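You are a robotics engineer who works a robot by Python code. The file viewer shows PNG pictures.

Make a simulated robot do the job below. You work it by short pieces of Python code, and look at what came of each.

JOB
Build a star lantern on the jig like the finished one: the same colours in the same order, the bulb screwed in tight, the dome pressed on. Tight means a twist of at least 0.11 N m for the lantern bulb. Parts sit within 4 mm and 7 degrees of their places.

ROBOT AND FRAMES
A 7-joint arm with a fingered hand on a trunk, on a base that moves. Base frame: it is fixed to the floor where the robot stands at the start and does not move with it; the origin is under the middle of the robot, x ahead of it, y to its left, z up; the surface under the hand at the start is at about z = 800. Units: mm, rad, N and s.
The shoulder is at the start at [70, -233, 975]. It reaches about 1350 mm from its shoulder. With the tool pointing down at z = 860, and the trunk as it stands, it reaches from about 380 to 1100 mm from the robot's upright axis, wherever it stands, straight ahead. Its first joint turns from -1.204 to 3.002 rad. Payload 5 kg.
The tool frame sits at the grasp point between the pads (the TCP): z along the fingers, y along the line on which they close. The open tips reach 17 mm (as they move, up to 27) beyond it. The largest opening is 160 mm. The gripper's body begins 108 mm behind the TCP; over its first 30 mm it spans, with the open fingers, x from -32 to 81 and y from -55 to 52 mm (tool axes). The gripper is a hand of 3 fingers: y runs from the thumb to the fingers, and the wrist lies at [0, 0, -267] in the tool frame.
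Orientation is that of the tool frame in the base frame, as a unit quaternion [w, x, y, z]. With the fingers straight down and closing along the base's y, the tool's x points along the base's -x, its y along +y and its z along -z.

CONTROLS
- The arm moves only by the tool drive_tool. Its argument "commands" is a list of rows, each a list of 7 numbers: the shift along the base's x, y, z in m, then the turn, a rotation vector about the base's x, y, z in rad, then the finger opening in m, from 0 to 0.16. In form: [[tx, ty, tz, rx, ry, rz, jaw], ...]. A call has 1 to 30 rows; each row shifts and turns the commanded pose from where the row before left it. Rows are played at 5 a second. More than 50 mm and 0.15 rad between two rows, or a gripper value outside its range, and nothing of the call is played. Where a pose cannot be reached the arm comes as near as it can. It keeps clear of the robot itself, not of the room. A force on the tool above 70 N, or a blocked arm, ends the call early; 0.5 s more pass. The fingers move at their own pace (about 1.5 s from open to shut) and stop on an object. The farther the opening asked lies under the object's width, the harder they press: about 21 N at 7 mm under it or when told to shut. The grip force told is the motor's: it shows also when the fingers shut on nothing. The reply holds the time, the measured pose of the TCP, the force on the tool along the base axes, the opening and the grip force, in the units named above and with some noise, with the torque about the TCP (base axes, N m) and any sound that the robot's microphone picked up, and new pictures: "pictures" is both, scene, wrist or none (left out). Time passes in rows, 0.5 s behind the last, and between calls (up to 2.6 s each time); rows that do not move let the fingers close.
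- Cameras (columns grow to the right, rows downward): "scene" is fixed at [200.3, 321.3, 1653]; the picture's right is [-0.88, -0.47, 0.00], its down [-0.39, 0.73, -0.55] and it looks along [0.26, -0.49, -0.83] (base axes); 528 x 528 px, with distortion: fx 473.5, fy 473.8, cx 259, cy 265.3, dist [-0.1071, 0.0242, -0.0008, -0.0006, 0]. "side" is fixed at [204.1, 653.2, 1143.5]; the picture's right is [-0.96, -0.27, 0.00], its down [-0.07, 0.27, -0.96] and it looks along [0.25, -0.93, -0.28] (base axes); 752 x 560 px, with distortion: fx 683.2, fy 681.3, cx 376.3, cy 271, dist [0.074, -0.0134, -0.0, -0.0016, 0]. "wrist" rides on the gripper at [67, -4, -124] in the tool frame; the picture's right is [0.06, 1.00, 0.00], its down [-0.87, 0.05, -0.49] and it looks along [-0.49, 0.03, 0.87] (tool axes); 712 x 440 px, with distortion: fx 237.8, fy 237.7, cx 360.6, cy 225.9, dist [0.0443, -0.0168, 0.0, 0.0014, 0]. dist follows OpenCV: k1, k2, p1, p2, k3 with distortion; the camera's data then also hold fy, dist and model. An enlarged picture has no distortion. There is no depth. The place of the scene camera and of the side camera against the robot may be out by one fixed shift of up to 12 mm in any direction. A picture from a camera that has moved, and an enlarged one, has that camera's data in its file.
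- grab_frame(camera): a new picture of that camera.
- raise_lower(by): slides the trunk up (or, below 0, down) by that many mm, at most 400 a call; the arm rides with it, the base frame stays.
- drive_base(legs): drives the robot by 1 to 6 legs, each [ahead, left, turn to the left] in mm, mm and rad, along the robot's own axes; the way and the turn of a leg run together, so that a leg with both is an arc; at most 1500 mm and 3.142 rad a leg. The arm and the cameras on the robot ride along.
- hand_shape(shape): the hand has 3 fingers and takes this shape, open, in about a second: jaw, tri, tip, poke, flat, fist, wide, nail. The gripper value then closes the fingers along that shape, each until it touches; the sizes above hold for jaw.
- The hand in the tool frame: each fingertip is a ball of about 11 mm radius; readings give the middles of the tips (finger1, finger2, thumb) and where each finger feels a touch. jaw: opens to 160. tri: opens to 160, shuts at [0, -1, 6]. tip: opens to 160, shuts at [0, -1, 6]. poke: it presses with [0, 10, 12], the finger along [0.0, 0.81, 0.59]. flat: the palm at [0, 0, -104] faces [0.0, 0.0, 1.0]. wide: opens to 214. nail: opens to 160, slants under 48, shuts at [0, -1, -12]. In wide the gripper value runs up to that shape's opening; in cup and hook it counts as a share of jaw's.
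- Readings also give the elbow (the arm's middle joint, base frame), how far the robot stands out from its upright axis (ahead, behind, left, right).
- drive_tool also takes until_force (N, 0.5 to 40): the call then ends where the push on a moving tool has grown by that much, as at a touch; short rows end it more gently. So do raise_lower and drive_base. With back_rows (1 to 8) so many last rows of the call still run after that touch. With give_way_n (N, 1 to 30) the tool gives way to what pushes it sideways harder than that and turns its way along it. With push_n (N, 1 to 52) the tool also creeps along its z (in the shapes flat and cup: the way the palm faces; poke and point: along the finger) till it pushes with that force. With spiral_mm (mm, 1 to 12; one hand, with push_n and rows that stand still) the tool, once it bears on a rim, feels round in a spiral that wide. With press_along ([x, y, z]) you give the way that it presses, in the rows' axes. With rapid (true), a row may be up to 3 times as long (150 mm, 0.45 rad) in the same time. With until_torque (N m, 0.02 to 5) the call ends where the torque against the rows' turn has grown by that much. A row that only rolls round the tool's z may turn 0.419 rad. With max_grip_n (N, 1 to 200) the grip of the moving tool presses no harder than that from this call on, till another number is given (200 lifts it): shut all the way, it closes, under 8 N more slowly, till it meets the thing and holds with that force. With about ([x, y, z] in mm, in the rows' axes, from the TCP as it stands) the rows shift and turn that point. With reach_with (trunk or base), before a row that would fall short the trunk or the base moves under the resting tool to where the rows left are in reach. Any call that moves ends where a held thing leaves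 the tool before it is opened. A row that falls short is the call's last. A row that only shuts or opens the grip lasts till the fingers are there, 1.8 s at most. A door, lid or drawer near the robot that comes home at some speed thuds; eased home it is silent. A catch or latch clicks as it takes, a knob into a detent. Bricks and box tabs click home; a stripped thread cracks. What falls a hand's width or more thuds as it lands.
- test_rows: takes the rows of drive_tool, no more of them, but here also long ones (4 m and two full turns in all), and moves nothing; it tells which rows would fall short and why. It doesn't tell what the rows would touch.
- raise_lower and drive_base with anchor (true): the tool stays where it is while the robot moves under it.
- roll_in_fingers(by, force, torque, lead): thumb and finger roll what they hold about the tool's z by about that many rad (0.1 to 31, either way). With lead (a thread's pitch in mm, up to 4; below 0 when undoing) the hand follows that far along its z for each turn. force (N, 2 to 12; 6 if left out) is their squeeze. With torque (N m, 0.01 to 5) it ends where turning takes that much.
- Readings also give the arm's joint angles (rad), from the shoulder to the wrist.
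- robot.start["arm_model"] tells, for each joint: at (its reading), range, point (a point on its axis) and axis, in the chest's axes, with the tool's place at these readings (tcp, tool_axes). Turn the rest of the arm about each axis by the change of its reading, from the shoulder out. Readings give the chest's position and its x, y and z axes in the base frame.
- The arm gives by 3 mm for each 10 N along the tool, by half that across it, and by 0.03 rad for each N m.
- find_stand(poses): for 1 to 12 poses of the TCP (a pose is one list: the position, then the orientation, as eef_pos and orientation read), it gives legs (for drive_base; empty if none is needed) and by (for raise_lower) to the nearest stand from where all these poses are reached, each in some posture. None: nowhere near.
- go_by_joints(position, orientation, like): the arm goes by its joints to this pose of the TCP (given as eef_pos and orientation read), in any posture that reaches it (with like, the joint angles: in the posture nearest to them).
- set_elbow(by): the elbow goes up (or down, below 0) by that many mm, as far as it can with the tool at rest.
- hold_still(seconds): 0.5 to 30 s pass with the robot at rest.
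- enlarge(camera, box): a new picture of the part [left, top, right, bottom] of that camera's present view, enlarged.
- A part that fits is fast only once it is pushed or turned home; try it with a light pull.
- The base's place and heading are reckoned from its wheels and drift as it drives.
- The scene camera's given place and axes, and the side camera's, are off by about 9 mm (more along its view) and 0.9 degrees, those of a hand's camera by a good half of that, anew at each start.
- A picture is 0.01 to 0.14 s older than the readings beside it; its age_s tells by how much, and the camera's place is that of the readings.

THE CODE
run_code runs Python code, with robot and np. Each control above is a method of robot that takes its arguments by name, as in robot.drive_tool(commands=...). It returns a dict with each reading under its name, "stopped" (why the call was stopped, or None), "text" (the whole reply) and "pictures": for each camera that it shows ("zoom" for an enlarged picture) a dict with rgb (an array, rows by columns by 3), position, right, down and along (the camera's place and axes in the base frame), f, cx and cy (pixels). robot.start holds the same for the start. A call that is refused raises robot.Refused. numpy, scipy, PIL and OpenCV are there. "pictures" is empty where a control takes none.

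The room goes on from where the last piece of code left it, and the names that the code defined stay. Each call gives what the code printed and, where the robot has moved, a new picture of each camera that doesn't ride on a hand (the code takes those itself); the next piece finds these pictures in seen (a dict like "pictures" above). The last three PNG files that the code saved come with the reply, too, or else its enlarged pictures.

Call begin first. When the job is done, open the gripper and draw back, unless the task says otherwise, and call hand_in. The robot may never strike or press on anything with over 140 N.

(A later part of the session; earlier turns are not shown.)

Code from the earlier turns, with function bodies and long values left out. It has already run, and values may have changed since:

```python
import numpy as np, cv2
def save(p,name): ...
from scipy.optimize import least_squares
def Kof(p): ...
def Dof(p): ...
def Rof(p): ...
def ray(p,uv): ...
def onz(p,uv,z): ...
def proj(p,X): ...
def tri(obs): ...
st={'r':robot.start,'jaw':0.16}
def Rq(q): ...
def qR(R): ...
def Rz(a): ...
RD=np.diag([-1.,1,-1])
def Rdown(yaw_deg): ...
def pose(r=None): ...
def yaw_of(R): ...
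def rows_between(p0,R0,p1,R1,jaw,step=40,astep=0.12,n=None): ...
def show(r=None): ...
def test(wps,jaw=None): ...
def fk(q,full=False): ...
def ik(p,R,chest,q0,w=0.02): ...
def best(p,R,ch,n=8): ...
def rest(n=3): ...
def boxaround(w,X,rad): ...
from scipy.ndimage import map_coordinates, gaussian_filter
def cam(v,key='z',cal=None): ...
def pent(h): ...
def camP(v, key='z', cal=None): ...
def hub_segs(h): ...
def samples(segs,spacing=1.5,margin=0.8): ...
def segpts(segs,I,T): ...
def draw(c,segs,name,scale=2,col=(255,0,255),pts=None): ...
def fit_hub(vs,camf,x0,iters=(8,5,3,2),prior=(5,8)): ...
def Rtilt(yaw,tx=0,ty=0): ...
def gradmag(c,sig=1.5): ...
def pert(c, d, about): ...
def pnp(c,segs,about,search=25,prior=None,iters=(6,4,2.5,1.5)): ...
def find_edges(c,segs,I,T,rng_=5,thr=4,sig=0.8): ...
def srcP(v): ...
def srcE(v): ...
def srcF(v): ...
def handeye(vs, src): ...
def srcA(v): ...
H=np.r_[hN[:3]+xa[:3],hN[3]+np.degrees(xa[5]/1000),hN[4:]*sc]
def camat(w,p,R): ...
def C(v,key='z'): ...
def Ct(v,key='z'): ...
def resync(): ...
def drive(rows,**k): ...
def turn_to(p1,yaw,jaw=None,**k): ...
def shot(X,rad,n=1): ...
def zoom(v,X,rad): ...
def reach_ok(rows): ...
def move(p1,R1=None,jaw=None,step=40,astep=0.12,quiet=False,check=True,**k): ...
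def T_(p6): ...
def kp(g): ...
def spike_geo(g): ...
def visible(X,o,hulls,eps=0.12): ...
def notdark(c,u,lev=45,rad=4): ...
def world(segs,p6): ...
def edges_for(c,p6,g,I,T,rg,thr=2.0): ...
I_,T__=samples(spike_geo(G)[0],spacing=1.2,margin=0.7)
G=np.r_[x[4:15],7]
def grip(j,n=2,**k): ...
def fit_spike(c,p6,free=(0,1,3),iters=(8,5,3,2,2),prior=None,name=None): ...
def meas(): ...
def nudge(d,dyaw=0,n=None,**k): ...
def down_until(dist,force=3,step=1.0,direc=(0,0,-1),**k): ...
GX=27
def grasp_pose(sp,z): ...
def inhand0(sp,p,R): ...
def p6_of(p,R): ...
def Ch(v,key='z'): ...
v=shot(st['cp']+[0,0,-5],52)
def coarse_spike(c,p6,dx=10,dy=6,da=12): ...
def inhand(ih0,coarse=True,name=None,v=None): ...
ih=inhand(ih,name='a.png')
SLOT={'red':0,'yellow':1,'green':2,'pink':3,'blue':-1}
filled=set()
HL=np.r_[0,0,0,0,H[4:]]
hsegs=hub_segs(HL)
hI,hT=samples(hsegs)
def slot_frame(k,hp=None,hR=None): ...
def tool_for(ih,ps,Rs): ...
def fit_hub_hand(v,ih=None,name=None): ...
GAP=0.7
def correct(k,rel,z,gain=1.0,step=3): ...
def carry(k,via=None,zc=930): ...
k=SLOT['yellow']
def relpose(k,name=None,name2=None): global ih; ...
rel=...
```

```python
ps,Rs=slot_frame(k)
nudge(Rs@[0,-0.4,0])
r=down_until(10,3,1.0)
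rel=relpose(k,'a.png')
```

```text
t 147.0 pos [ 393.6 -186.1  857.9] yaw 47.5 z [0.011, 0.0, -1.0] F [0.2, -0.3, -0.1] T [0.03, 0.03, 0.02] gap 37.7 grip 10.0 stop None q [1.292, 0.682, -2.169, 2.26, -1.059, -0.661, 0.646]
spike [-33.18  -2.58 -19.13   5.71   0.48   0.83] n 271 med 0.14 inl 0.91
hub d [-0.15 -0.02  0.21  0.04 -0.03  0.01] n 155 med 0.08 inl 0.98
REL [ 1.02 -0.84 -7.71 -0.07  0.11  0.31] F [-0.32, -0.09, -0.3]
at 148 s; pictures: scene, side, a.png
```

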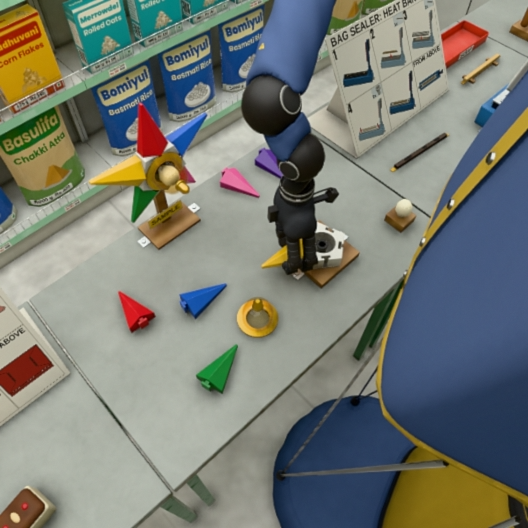

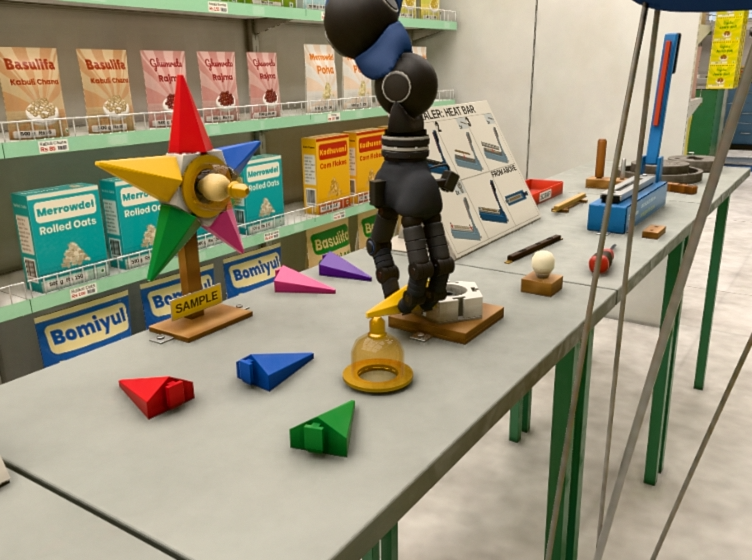

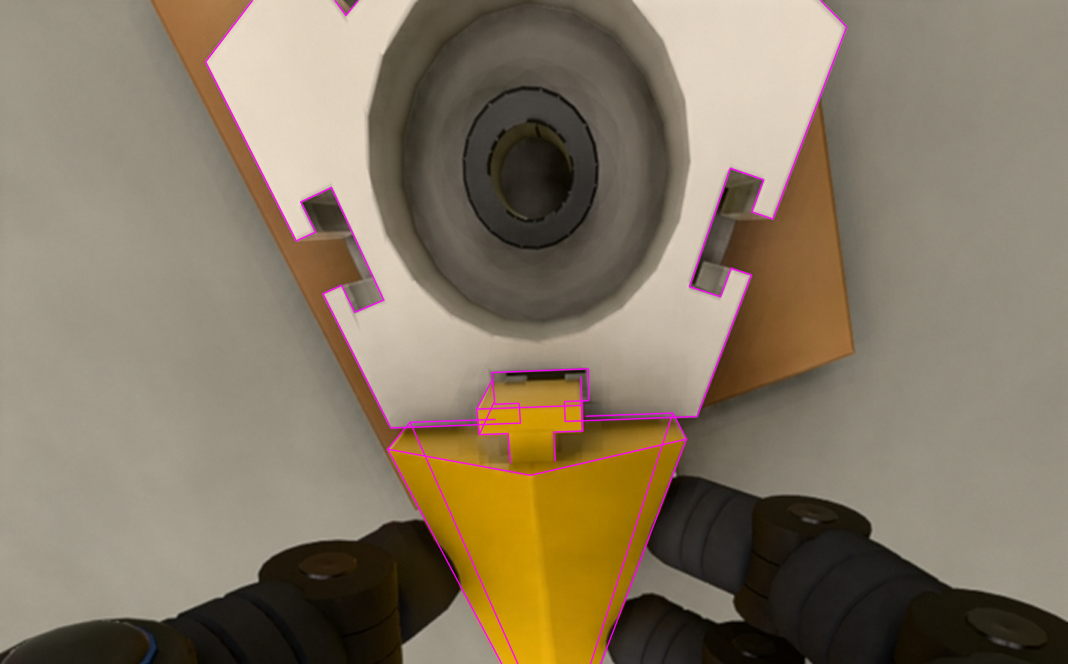

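```python
ih_free=ih.copy()
nudge(Rs@[-0.2,0.5,0])
r=down_until(27,4,1.0); print(r['text'])
rel=relpose(k,'a.png')
```

```text
t 153.7 pos [ 393.6 -184.2  835.9] yaw 47.5 z [0.013, -0.001, -1.0] F [0.6, 1.5, 1.2] T [0.0, -0.01, -0.02] gap 37.4 grip 9.9 stop stopped in row 27: the force on the tool changed by as much as was asked; the commanded pose now lies on the row's line, as far along as the tool got q [1.26, 0.679, -2.178, 2.222, -1.021, -0.677, 0.602]
t: 153.7
eef_pos: [393.6, -184.2, 835.9]
orientation: [0.006, -0.403, 0.915, -0.003]
force: [0.6, 1.5, 1.2]
torque: [0.0, -0.01, -0.02]
finger_gap: 37.4
grip_force: 9.9
shape: jaw
fingertips: [[15.5, 30.5, 6.4], [-14.6, 25.6, 6.4], [-0.6, -29.6, 5.6]]
touch: [[17.2, 22.2, 5.3], [-13.7, 17.7, 6.3], [4.0, -22.3, 4.5]]
joint angles: [1.26, 0.679, -2.178, 2.222, -1.021, -0.677, 0.602]
elbow: [496.5, -561.6, 1379.0]
joints allow a turn about the tool's z of: [2.443, -3.665]
trunk travel left (down, up): [-927.0, 13.0]
robot x, y, heading: [0.2, 3.3, -0.002]
stands out: [596.0, 280.0, 280.0, 663.0]
chest position: [5.5, -5.7, 1535.1]
chest axes: [[1.0, 0.0, -0.0037], [0.0, 1.0, 0.0039], [0.0037, -0.0039, 1.0]]
stopped in row 27: the force on the tool changed by as much as was asked; the commanded pose now lies on the row's line, as far along as the tool got
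spike [-33.75  -2.38 -18.     5.64   1.14   1.09] n 180 med 0.11 inl 0.92
hub d [ 0.49  0.3   0.69  0.07 -0.    0.14] n 129 med 0.06 inl 0.98
REL [ -0.1   -0.34 -30.58  -0.18   0.86   0.53] F [0.33, 0.04, 1.39]
at 154 s; pictures: scene, side, a.png
```

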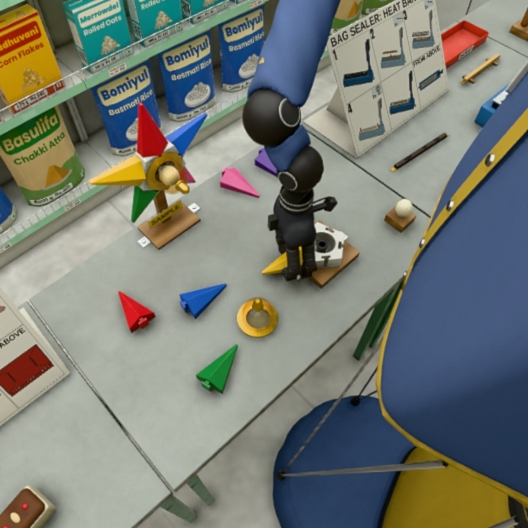

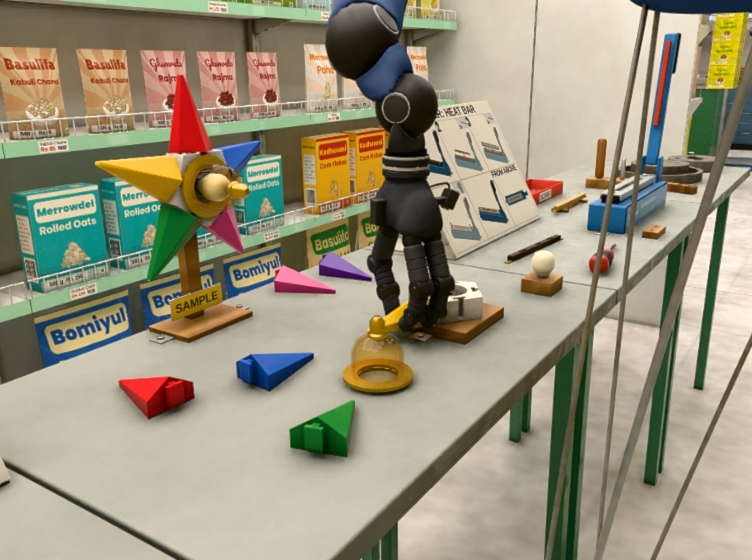

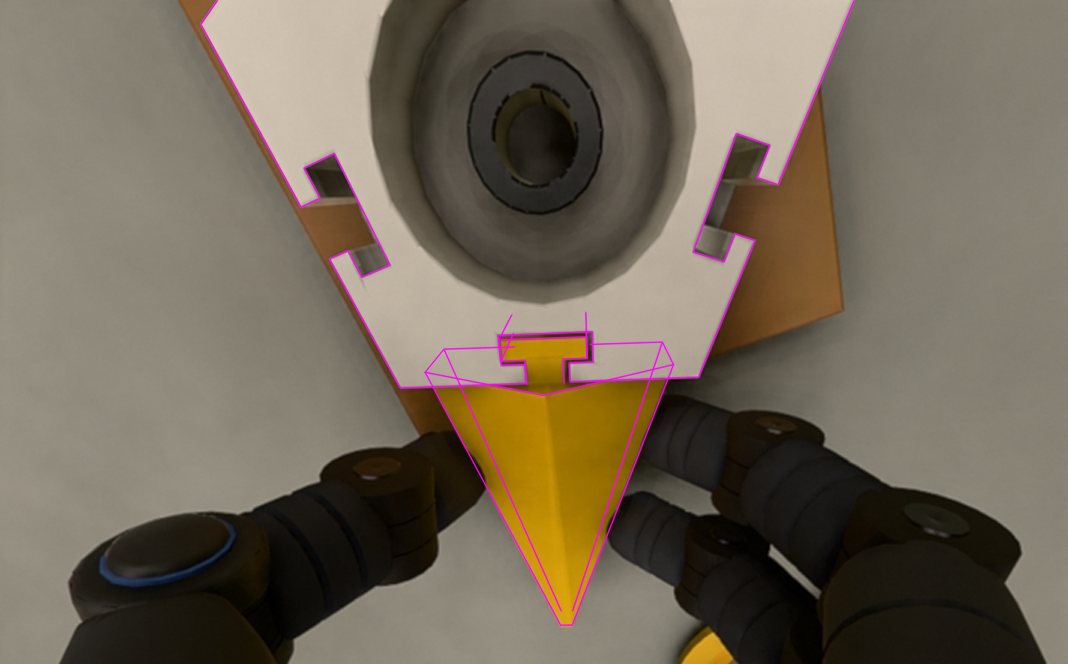

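```python
r=down_until(2.5,5,0.5); print([l for l in r['text'].split('\n') if 'sound' in l or 'heard' in l or 'click' in l])
nudge([0,0,0.5])
r=grip(0.058,4); show()
nudge([0,0,45],step=10); filled.add(k)
def check_mounted(k,name=None):
    ps,Rs=slot_frame(k)
    v=shot(ps+Rs@[10,0,-10],85); hq=fit_hub_hand(v)
    sp_,sR=slot_frame(k,*T_(hq))
    q=fit_spike(Ch(v),p6_of(sp_+sR@[0.5,0,-30.5],sR),free=range(6),iters=(4,3,2),name=name)
    pi,Ri=T_(q); print('mounted',p6_of(sR.T@(pi-sp_),sR.T@Ri))
check_mounted(k,'a.png')
save(robot.enlarge(camera='side',box=[340,250,520,370])['pictures']['zoom'],'b.png')
```

```text
t 155.6 pos [ 393.8 -184.6  835.9] yaw 47.3 z [0.012, -0.001, -1.0] F [0.1, 0.5, 1.2] T [-0.02, -0.05, 0.02] gap 37.4 grip 10.0 stop stopped in row 4: the force on the tool changed by as much as was asked; the commanded pose now lies on the row's line, as far along as the tool got q [1.26, 0.681, -2.178, 2.222, -1.021, -0.677, 0.6]
[]
t 157.7 pos [ 393.6 -185.2  834.7] yaw 47.3 z [0.013, 0.001, -1.0] F [0.0, 0.5, 0.6] T [-0.02, -0.02, -0.02] gap 57.4 grip 0.1 stop None q [1.26, 0.681, -2.178, 2.225, -1.023, -0.677, 0.602]
hub d [-0.26  0.46  0.85 -0.17 -0.03  0.1 ] n 147 med 0.06 inl 1.00
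spike [-33.21  -3.87 -65.75   5.67   3.18  -1.05] n 241 med 0.06 inl 0.94
mounted [ -0.27  -0.13 -30.3   -0.03   2.79  -1.55]
at 160 s; pictures: scene, side, a.png, b.png
```

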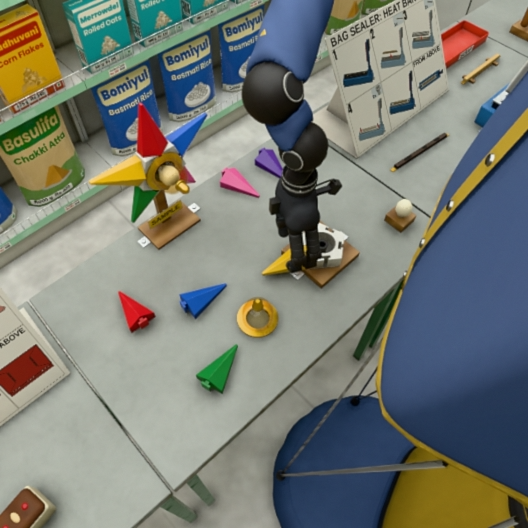

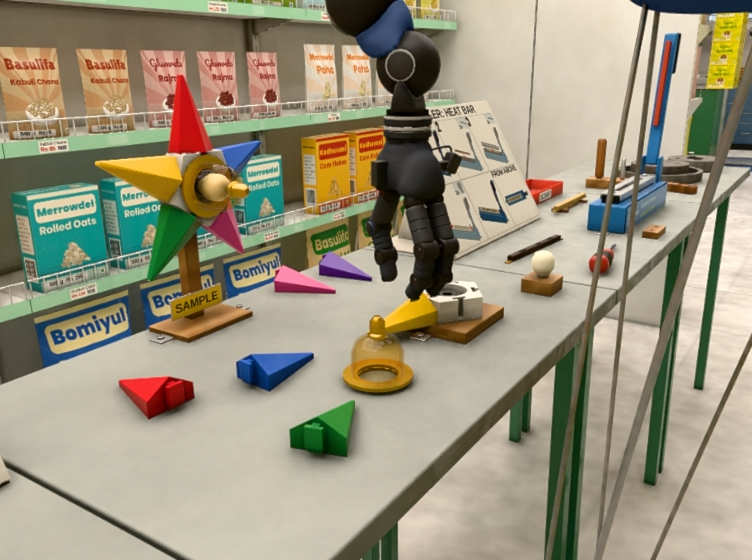

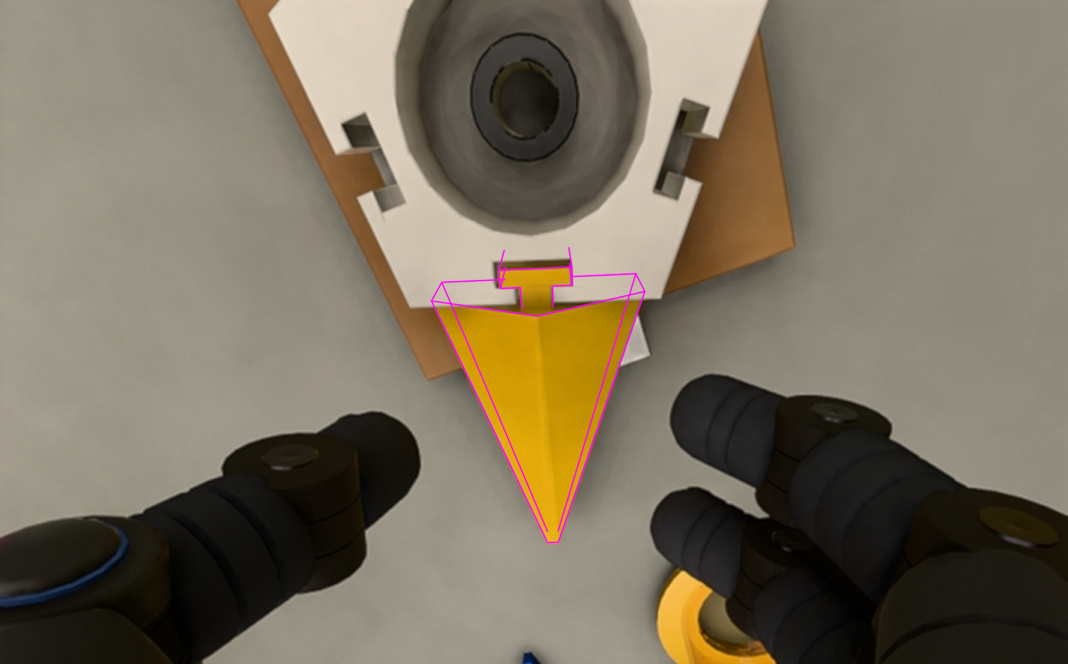

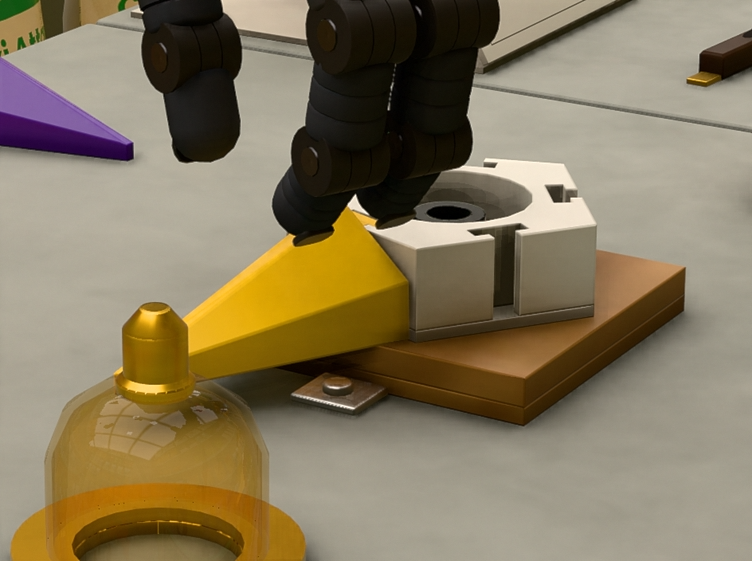

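```python
def locate(sp,yaw,name='a.png',z=865):
    turn_to(grasp_pose(sp,920),yaw,jaw=0.075)
    turn_to(grasp_pose(sp,z),yaw,step=20)
    v=shot(grasp_pose(sp,815),62); c=C(v)
    sp=fit_spike(c,coarse_spike(c,sp,12,10,14),free=(0,1,2,3),iters=(5,3,2,2),name=name)
    return sp
def pick(sp,name='a.png'):
    global ih
    yw=sp[3]+360*round((st['yaw']-sp[3])/360)
    turn_to(grasp_pose(sp,848),yw,step=10)
    v=shot(grasp_pose(sp,815),52); c=C(v)
    sp2=fit_spike(c,sp,free=(0,1,2,3),iters=(6,3,2,2))
    if np.abs(sp2-sp)[:4].max()>2.5: raise RuntimeError('spike not where expected')
    err=grasp_pose(sp2,sp2[2]+25)-srcA(v)[0]
    nudge(err,step=8)
    r=down_until(10,3,0.8)
    if not r['stopped']: raise RuntimeError('no table touch')
    nudge([0,0,0.7]); grip(0.06,2); r=grip(0.0,6,max_grip_n=10); print(r['finger_gap'],r['grip_force'],r.get('touch'))
    nudge([0,0,15],step=4)
    ih=inhand([-32,-2,-19.4,5,0,0],name=name); return ih
move([*st['cp'][:2],925],step=20)
sp=locate(np.array([405,118,799.7,267.5,0,0]),267.5)
```

```text
t 160.6 pos [ 391.4 -185.3  926. ] yaw 47.4 z [0.013, -0.001, -1.0] F [0.2, 0.0, -0.1] T [0.0, -0.01, 0.02] gap 57.4 grip 0.1 stop None q [1.393, 0.686, -2.145, 2.384, -1.164, -0.6, 0.789]
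t 166.9 pos [406.   89.2 920.2] yaw -92.3 z [-0.003, -0.003, -1.0] F [-0.4, -0.2, 0.2] T [-0.04, -0.01, 0.01] gap 74.3 grip 0.0 stop None q [1.494, 0.023, -2.159, 2.124, -1.096, -0.365, -2.637]
t 167.9 pos [405.1  86.3 862.6] yaw -92.6 z [-0.002, -0.004, -1.0] F [0.2, 0.9, -0.5] T [0.0, 0.03, -0.02] gap 74.3 grip 0.1 stop None q [1.415, 0.023, -2.211, 2.04, -1.051, -0.419, -2.712]
!! off command by [ 1.28 -4.73 -2.4 ]
spike [405.58 118.05 797.98 266.93   0.     0.  ] n 340 med 0.11 inl 0.94
at 168 s; pictures: scene, side, a.png
```

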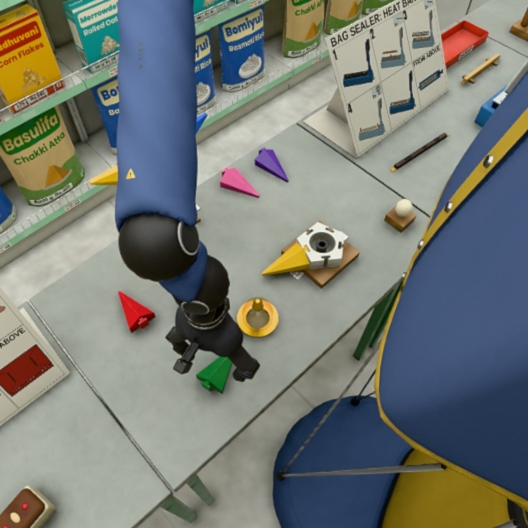

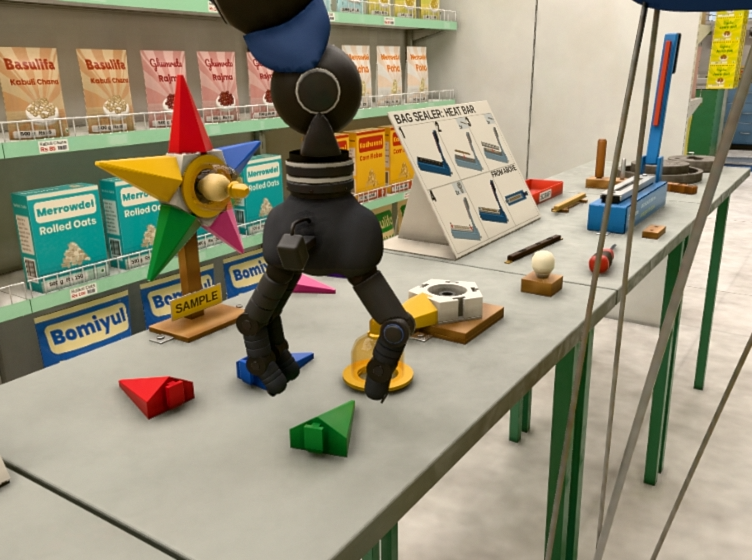

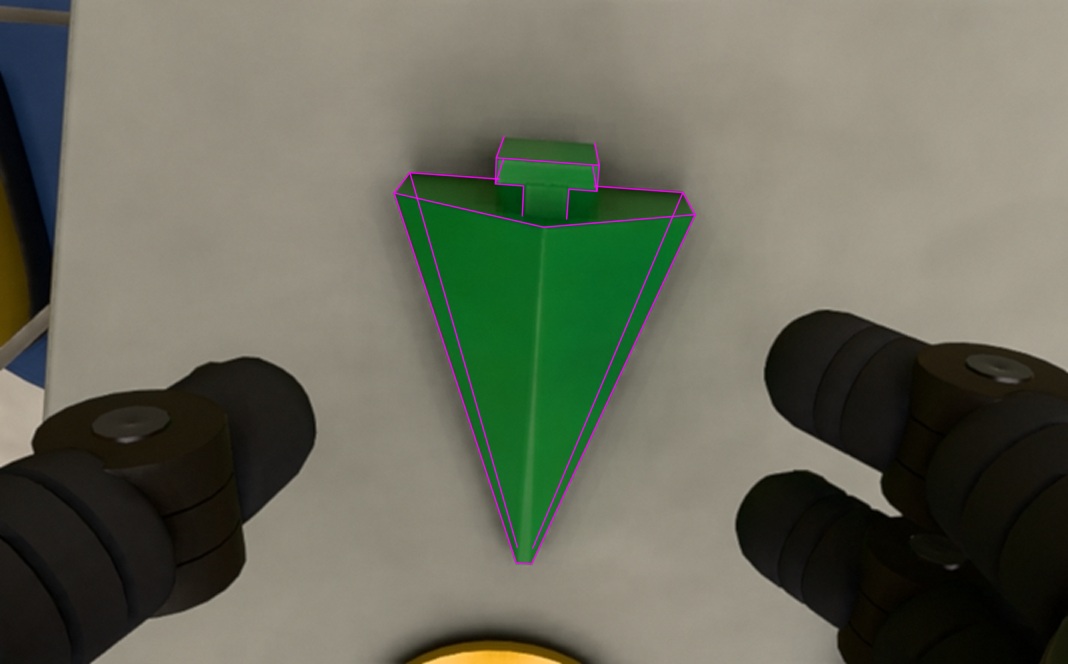

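```python
sp[2]=799.2
ih=pick(sp)
```

```text
t 169.0 pos [404.6  89.3 847.6] yaw -93.0 z [-0.004, -0.004, -1.0] F [0.2, 0.4, 0.5] T [-0.06, -0.03, 0.02] gap 74.3 grip 0.0 stop None q [1.393, 0.021, -2.222, 2.011, -1.037, -0.428, -2.728]
spike [405.   117.62 799.24 267.01   0.     0.  ] n 334 med 0.13 inl 0.92
t 172.8 pos [403.2  91.7 818.5] yaw -93.0 z [-0.003, -0.003, -1.0] F [-0.2, -0.2, 0.1] T [0.01, -0.06, 0.0] gap 74.3 grip 0.0 stop stopped in row 8: the force on the tool changed by as much as was asked; the commanded pose now lies on the row's line, as far along as the tool got q [1.353, 0.014, -2.246, 1.965, -1.011, -0.452, -2.763]
38.5 9.9 [[17.5, 25.2, 6.6], [-12.8, 17.3, 5.1], [3.3, -21.7, 5.1]]
spike [-29.96  -1.2  -20.32   1.62  -0.54  -0.73] n 283 med 0.15 inl 0.95
at 178 s; pictures: scene, side, a.png
```

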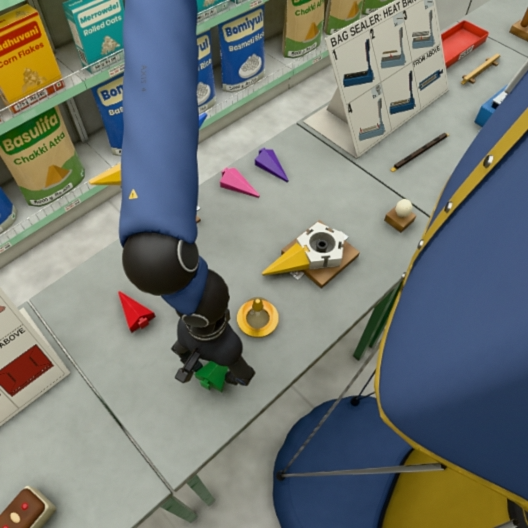

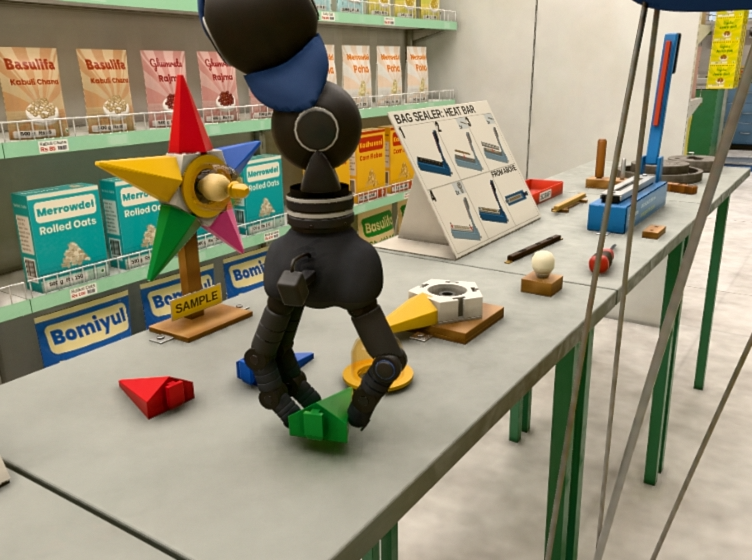

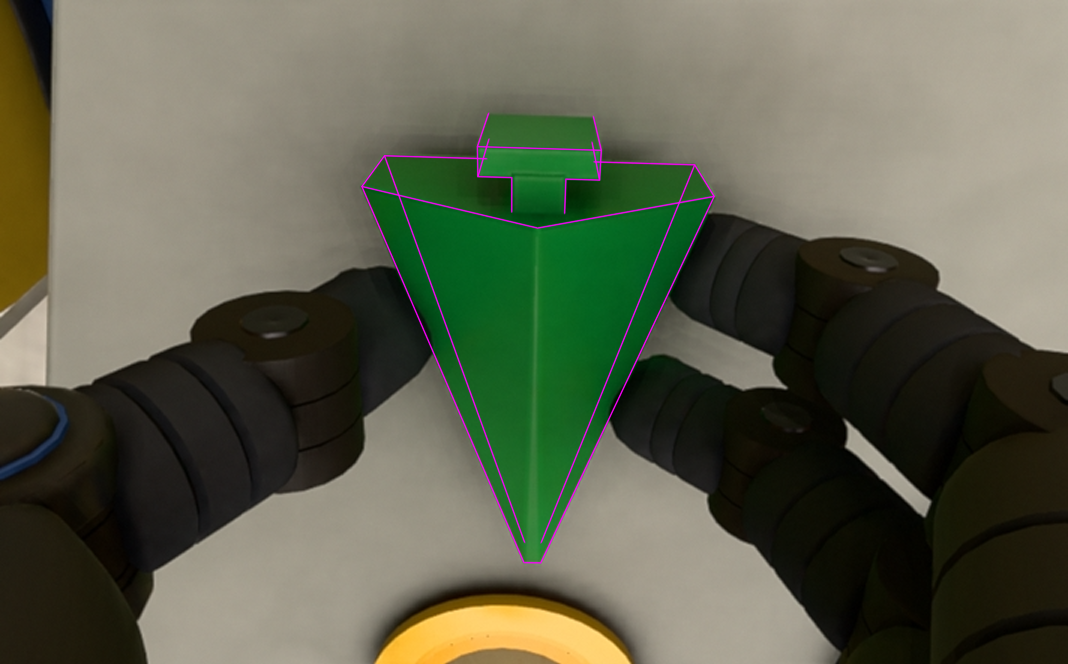

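```python
def align(k,z=2.5,n=4):
    rel=relpose(k)
    for i in range(n):
        correct(k,rel,z,gain=1.0 if i==0 else 0.6); rel=relpose(k,'a.png')
        if abs(rel[0]-GAP)<0.35 and abs(rel[1])<0.6 and abs(rel[3])<0.5: break
    return rel
k=SLOT['green']; carry(k,via=[(380,-110,150)],zc=920)
rel=align(k)
```

```text
t 183.0 pos [ 381.1 -110.3  919.3] yaw 150.1 z [-0.002, 0.001, -1.0] F [-0.1, -0.6, 0.7] T [0.0, 0.04, 0.0] gap 38.4 grip 9.7 stop None q [1.415, 0.456, -2.189, 2.346, -1.147, -0.569, -0.81]
t 184.3 pos [ 303.5 -186.6  921.2] yaw 123.8 z [0.004, -0.002, -1.0] F [0.3, -0.8, -0.1] T [-0.01, 0.0, -0.03] gap 38.4 grip 10.6 stop None q [1.319, 0.616, -2.234, 2.48, -1.196, -0.757, -0.37]
t 185.8 pos [ 303.7 -186.1  875.4] yaw 123.8 z [-0.003, -0.014, -1.0] F [0.6, 0.0, -0.5] T [0.02, 0.0, -0.01] gap 38.4 grip 9.7 stop None q [1.264, 0.614, -2.244, 2.41, -1.152, -0.787, -0.443]
spike [-30.92  -1.14 -19.17   1.64  -0.11  -0.49] n 262 med 0.08 inl 0.91
hub d [-1.14 -0.71 -0.69 -0.08 -0.05 -0.03] n 150 med 0.09 inl 1.00
REL [-0.23  0.52 10.89  0.32  0.49  0.14] F [0.13, 0.18, 0.01]
spike [-30.51  -1.59 -20.41   1.47  -0.76   1.04] n 264 med 0.12 inl 0.81
hub d [ 0.18 -1.04 -0.04 -0.11  0.02 -0.05] n 142 med 0.12 inl 0.97
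REL [ 0.98 -1.6   0.43 -0.36 -0.75  1.6 ] F [0.27, 0.31, -0.35]
spike [-30.94  -1.47 -19.56   1.6   -0.33   0.71] n 260 med 0.08 inl 0.96
hub d [-0.05  0.18 -0.01 -0.11  0.08 -0.05] n 129 med 0.07 inl 0.99
REL [0.33 0.48 2.9  0.27 0.55 0.1 ] F [0.01, 0.2, -0.28]
spike [-30.8   -1.45 -19.77   1.59  -0.44   0.62] n 270 med 0.07 inl 0.91
hub d [-0.46 -0.91 -0.15 -0.07  0.05 -0.03] n 128 med 0.08 inl 0.99
REL [ 0.5   0.04  1.82 -0.24 -0.09 -0.57] F [-0.37, 0.22, -0.4]
at 190 s; pictures: scene, side, a.png
```

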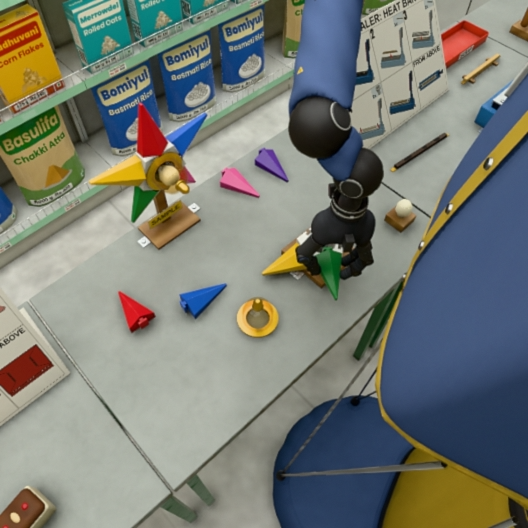

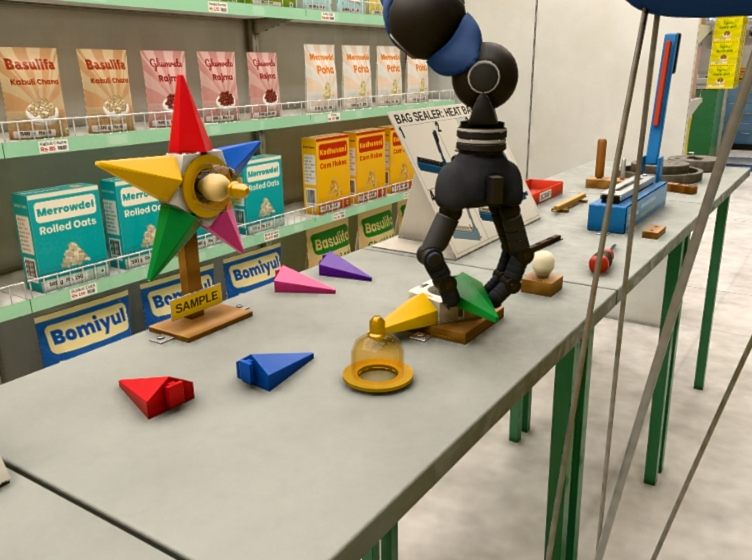

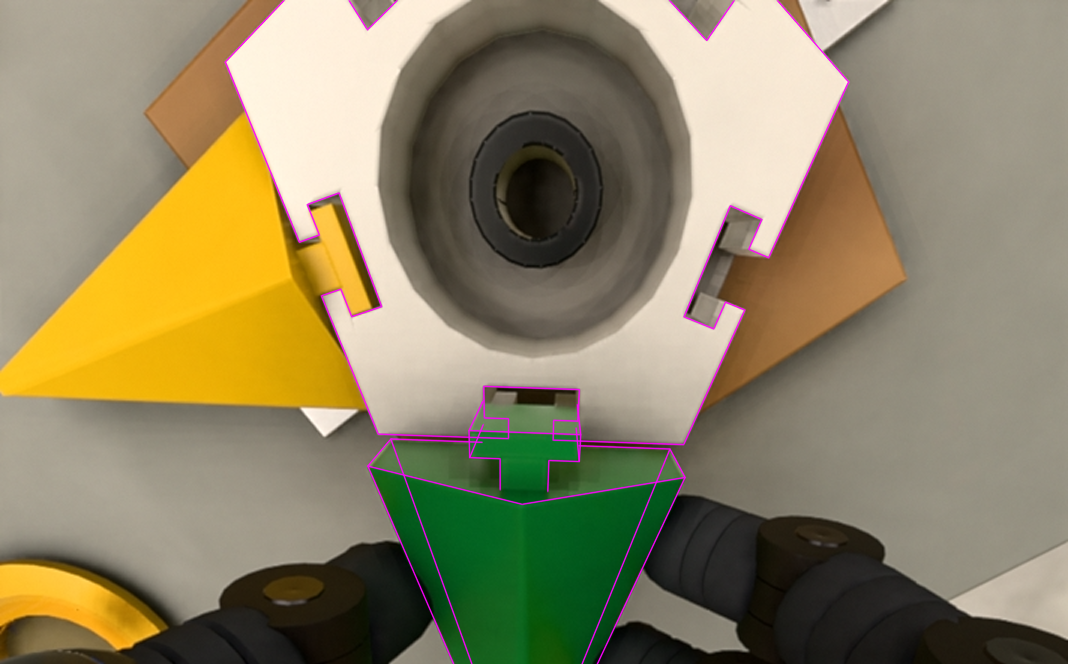

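```python
ps,Rs=slot_frame(k); nudge(Rs@[0.2,0,0])
r=down_until(10,3,1.0)
rel=relpose(k,'a.png')
if not r['stopped'] and rel[2]<-5:
    r=down_until(28,5,1.0); rel=relpose(k,'a.png')
```

```text
t 192.7 pos [ 300.5 -184.9  856.4] yaw 123.3 z [0.02, 0.007, -1.0] F [0.8, -0.5, 0.5] T [-0.01, 0.0, -0.02] gap 36.8 grip 10.0 stop None q [1.199, 0.66, -2.211, 2.382, -1.115, -0.845, -0.529]
spike [-30.35  -1.48 -20.57   1.63  -0.83   0.67] n 247 med 0.15 inl 0.91
hub d [-0.25  0.32 -0.05 -0.07  0.    0.03] n 141 med 0.11 inl 0.97
REL [  1.72  -0.47 -10.17  -0.18  -0.46  -0.48] F [-0.28, -0.28, -0.47]
t 199.0 pos [ 304.2 -185.4  832.4] yaw 123.3 z [0.018, 0.008, -1.0] F [-0.3, 1.1, 2.3] T [-0.03, 0.02, -0.03] gap 37.1 grip 10.1 stop stopped in row 27: the force on the tool changed by as much as was asked; the commanded pose now lies on the row's line, as far along as the tool got q [1.161, 0.672, -2.204, 2.337, -1.072, -0.855, -0.602]
spike [-30.9   -1.44 -19.53   1.69   0.02   0.89] n 147 med 0.07 inl 0.95
hub d [-0.36 -1.26  0.15 -0.44  0.19 -0.04] n 139 med 0.08 inl 1.00
REL [  0.72  -0.34 -31.72   0.25   0.46  -0.4 ] F [0.51, -0.19, 1.3]
at 200 s; pictures: scene, side, a.png
```

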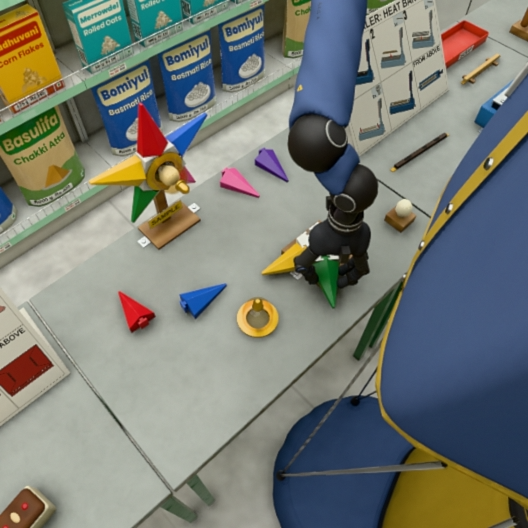

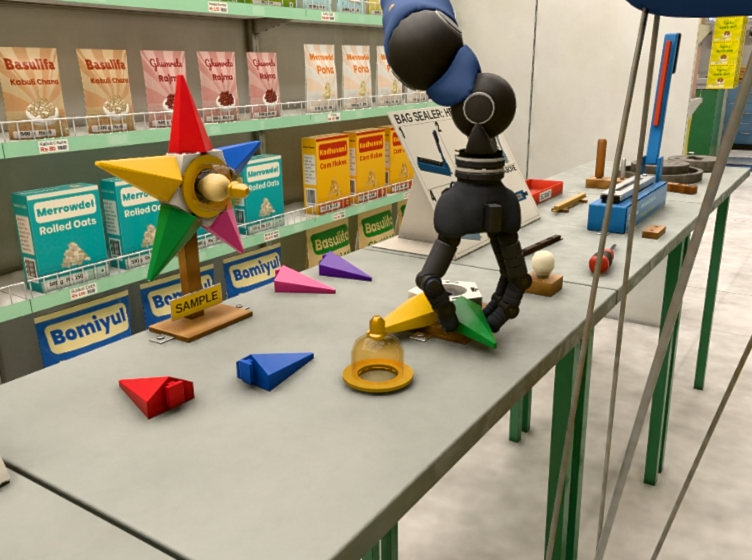

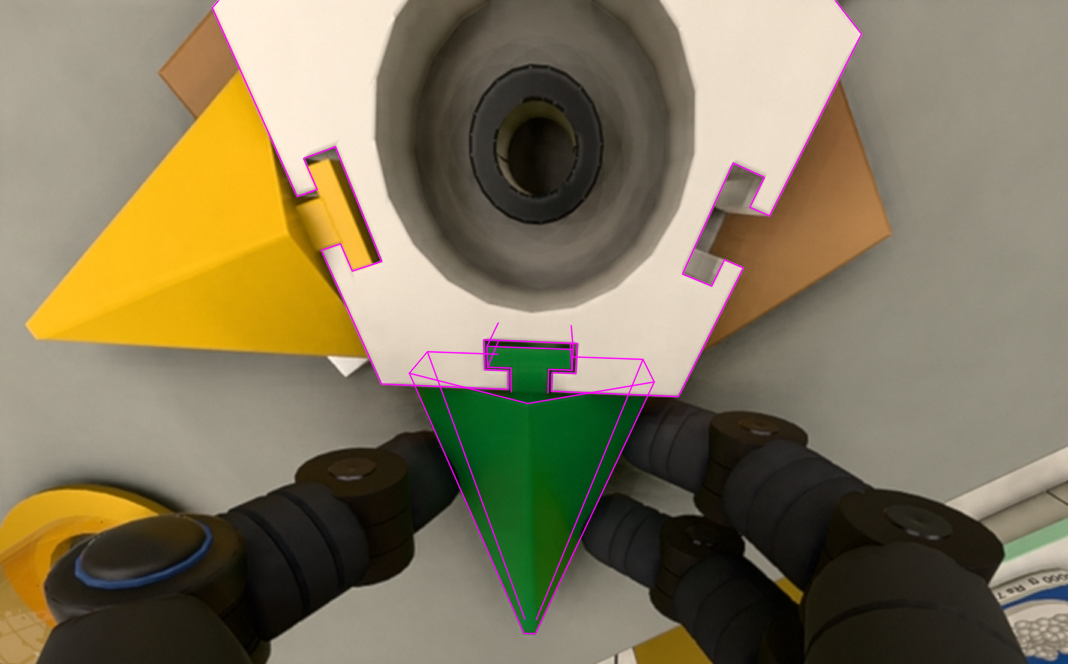

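```python
def release(k):
    nudge([0,0,0.5]); r=grip(0.056,4); show()
    r=down_until(45,6,3,direc=(0,0,1)); filled.add(k)
    if r['stopped']: raise RuntimeError('snag')
    check_mounted(k,'b.png')
release(k)
move([*st['cp'][:2],915],Rdown(125),step=20)
turn_to([400,-100,925],90); turn_to([500,60,925],20)
sp=locate(np.array([584,72.5,799.5,-22,0,0]),-22)
```

```text
t 201.6 pos [ 303.9 -185.5  833.5] yaw 123.3 z [0.02, 0.007, -1.0] F [0.0, 1.2, 0.3] T [-0.01, 0.08, -0.01] gap 55.8 grip 0.1 stop None q [1.161, 0.674, -2.204, 2.337, -1.07, -0.857, -0.604]
t 205.7 pos [ 301.6 -186.2  878.6] yaw 123.3 z [0.02, 0.007, -1.0] F [0.1, -0.1, -0.3] T [0.0, 0.02, -0.04] gap 55.8 grip 0.0 stop None q [1.225, 0.658, -2.197, 2.426, -1.171, -0.826, -0.463]
hub d [-0.02 -0.13 -0.79 -0.52  0.06  0.01] n 125 med 0.06 inl 1.00
spike [-31.25  -1.89 -63.88   1.83  -0.36  -1.02] n 199 med 0.04 inl 0.89
mounted [ -0.24  -0.61 -31.07   0.41   0.01  -2.24]
t 207.7 pos [ 303.2 -186.2  917.9] yaw 125.1 z [-0.003, -0.005, -1.0] F [-0.3, 0.2, -0.3] T [0.03, 0.03, -0.01] gap 55.8 grip 0.0 stop None q [1.307, 0.627, -2.196, 2.494, -1.241, -0.74, -0.372]
t 209.3 pos [397.9 -98.  925.3] yaw 90.2 z [-0.008, -0.0, -1.0] F [0.4, -0.4, 0.1] T [0.0, 0.0, -0.01] gap 56.0 grip 0.1 stop None q [1.37, 0.49, -2.063, 2.334, -1.253, -0.522, 0.229]
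t 211.6 pos [499.7  61.5 926.9] yaw 20.2 z [-0.007, 0.005, -1.0] F [-0.7, -0.3, 0.4] T [0.01, 0.03, -0.01] gap 56.0 grip 0.0 stop None q [1.426, 0.216, -1.988, 2.023, -1.22, -0.318, 1.428]
t 213.4 pos [607.7  64.  921.4] yaw -22.0 z [-0.005, 0.005, -1.0] F [-0.2, -0.7, 0.1] T [-0.05, 0.01, 0.03] gap 74.0 grip 0.1 stop None q [1.4, 0.248, -1.909, 1.805, -1.232, -0.246, 1.925]
t 215.1 pos [606.5  63.2 866.2] yaw -21.9 z [-0.007, 0.005, -1.0] F [-0.6, 0.1, 0.3] T [-0.01, -0.02, 0.0] gap 74.0 grip 0.0 stop None q [1.333, 0.237, -1.936, 1.737, -1.185, -0.295, 1.864]
spike [586.96  72.7  798.36 -22.22   0.     0.  ] n 327 med 0.08 inl 0.96
at 216 s; pictures: scene, side, b.png, a.png
```

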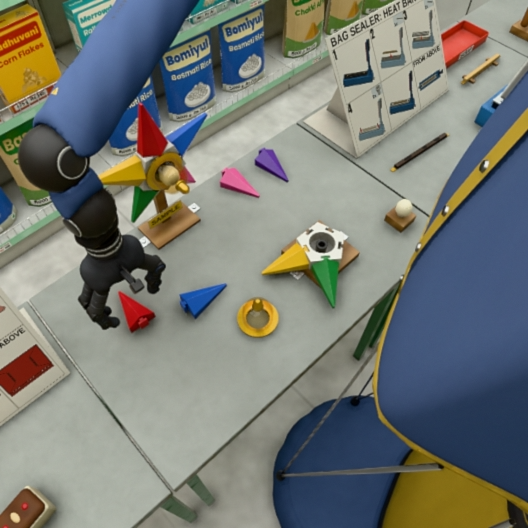

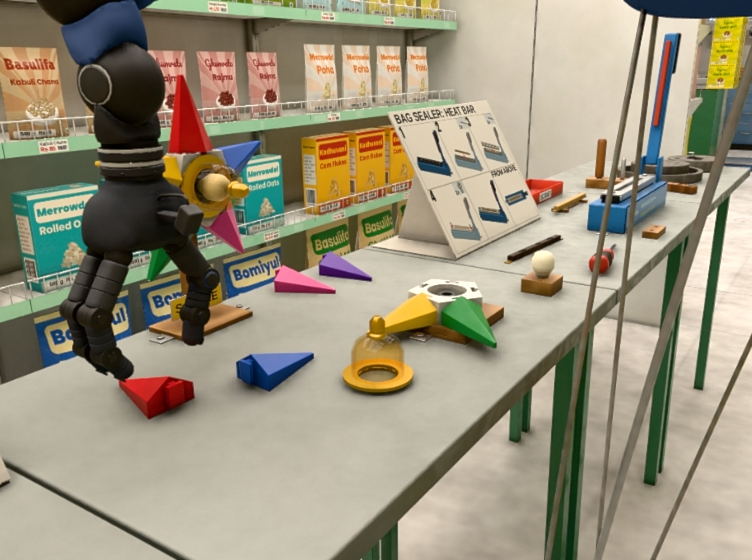

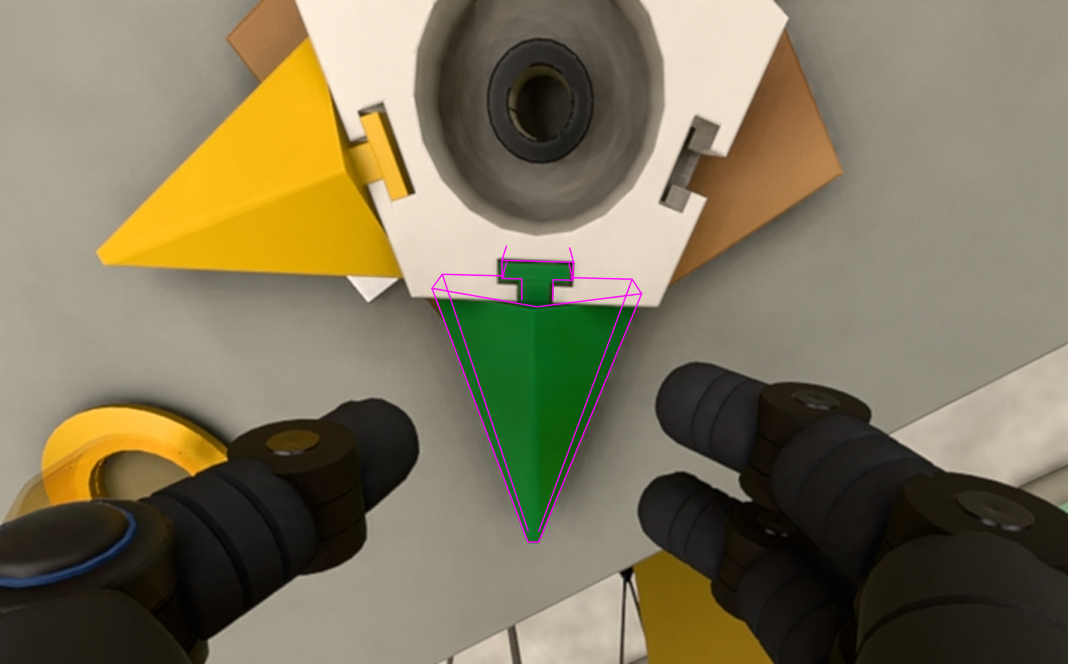

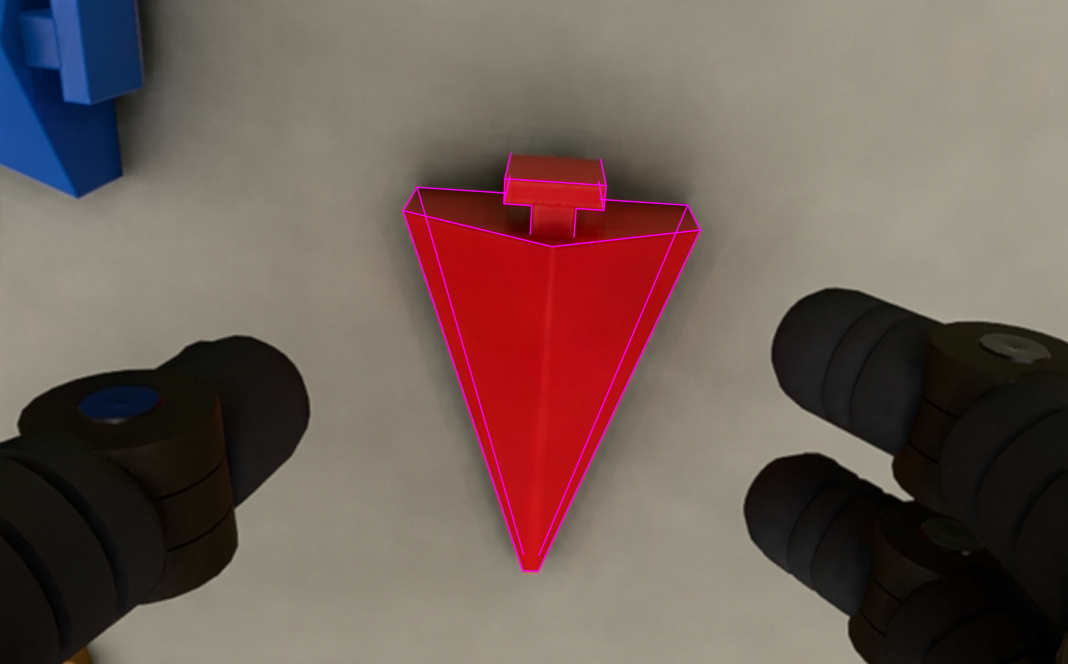

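```python
sp[2]=799.2
ih=pick(sp,'b.png')
assert st['r']['finger_gap']>33 and abs(ih[4])<4 and abs(ih[5])<4
k=SLOT['red']; carry(k,via=[(470,30,-22),(450,-150,-22)],zc=925)
rel=align(k)
```

```text
t 216.5 pos [610.4  62.1 850.7] yaw -21.9 z [-0.007, 0.005, -1.0] F [-0.8, -0.7, 0.1] T [-0.02, -0.01, 0.0] gap 74.0 grip 0.0 stop None q [1.321, 0.232, -1.953, 1.705, -1.161, -0.297, 1.84]
spike [586.38  73.38 798.33 -22.17   0.     0.  ] n 326 med 0.08 inl 0.93
t 220.5 pos [611.8  64.5 817.8] yaw -21.9 z [-0.003, 0.007, -1.0] F [-0.2, -0.5, 0.9] T [0.01, -0.07, -0.01] gap 74.6 grip 0.1 stop stopped in row 9: the force on the tool changed by as much as was asked; the commanded pose now lies on the row's line, as far along as the tool got q [1.281, 0.223, -1.965, 1.655, -1.129, -0.319, 1.798]
38.3 7.4 [[15.2, 23.5, 8.4], [-13.0, 16.0, 5.9], [2.9, -24.0, 6.2]]
spike [-29.39  -2.76 -20.7    3.22  -1.33  -0.65] n 283 med 0.17 inl 0.88
t 228.8 pos [470.5  30.  927.7] yaw -21.9 z [0.0, 0.0, -1.0] F [-0.3, 0.2, 0.0] T [0.03, -0.02, 0.01] gap 38.4 grip 6.7 stop None q [1.408, 0.26, -1.995, 2.108, -1.246, -0.372, 2.206]
t 230.6 pos [ 447.2 -149.4  925.7] yaw -21.8 z [-0.004, -0.001, -1.0] F [-0.5, 0.4, 0.0] T [0.03, 0.01, -0.01] gap 38.4 grip 7.4 stop None q [1.424, 0.62, -2.087, 2.278, -1.171, -0.475, 1.974]
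t 232.7 pos [ 416.2 -272.9  925.1] yaw -21.8 z [-0.003, -0.004, -1.0] F [0.0, 0.3, -0.9] T [-0.02, 0.0, 0.0] gap 38.4 grip 7.0 stop None q [1.428, 0.913, -2.155, 2.339, -1.096, -0.534, 1.705]
t 235.2 pos [ 416.6 -271.2  874.6] yaw -21.9 z [-0.017, 0.018, -1.0] F [0.4, 0.4, -0.2] T [-0.02, -0.01, 0.0] gap 38.4 grip 7.2 stop None q [1.339, 0.911, -2.15, 2.251, -1.009, -0.553, 1.593]
spike [-30.17  -2.85 -19.42   3.32  -0.42  -0.56] n 271 med 0.09 inl 0.97
hub d [-0.2   0.54 -0.72 -0.49  0.01  0.08] n 151 med 0.09 inl 0.99
REL [ 0.54 -1.72 10.11  0.78  0.79 -0.01] F [0.21, 0.48, -0.1]
spike [-30.02  -2.85 -19.65   3.33  -0.57  -0.53] n 279 med 0.07 inl 0.99
hub d [ 0.51  1.41  0.21 -0.42 -0.03  0.07] n 128 med 0.10 inl 0.99
REL [ 0.58  0.4   2.45 -0.08  0.08  0.1 ] F [0.17, 0.59, -0.38]
at 237 s; pictures: scene, side, b.png, a.png
```

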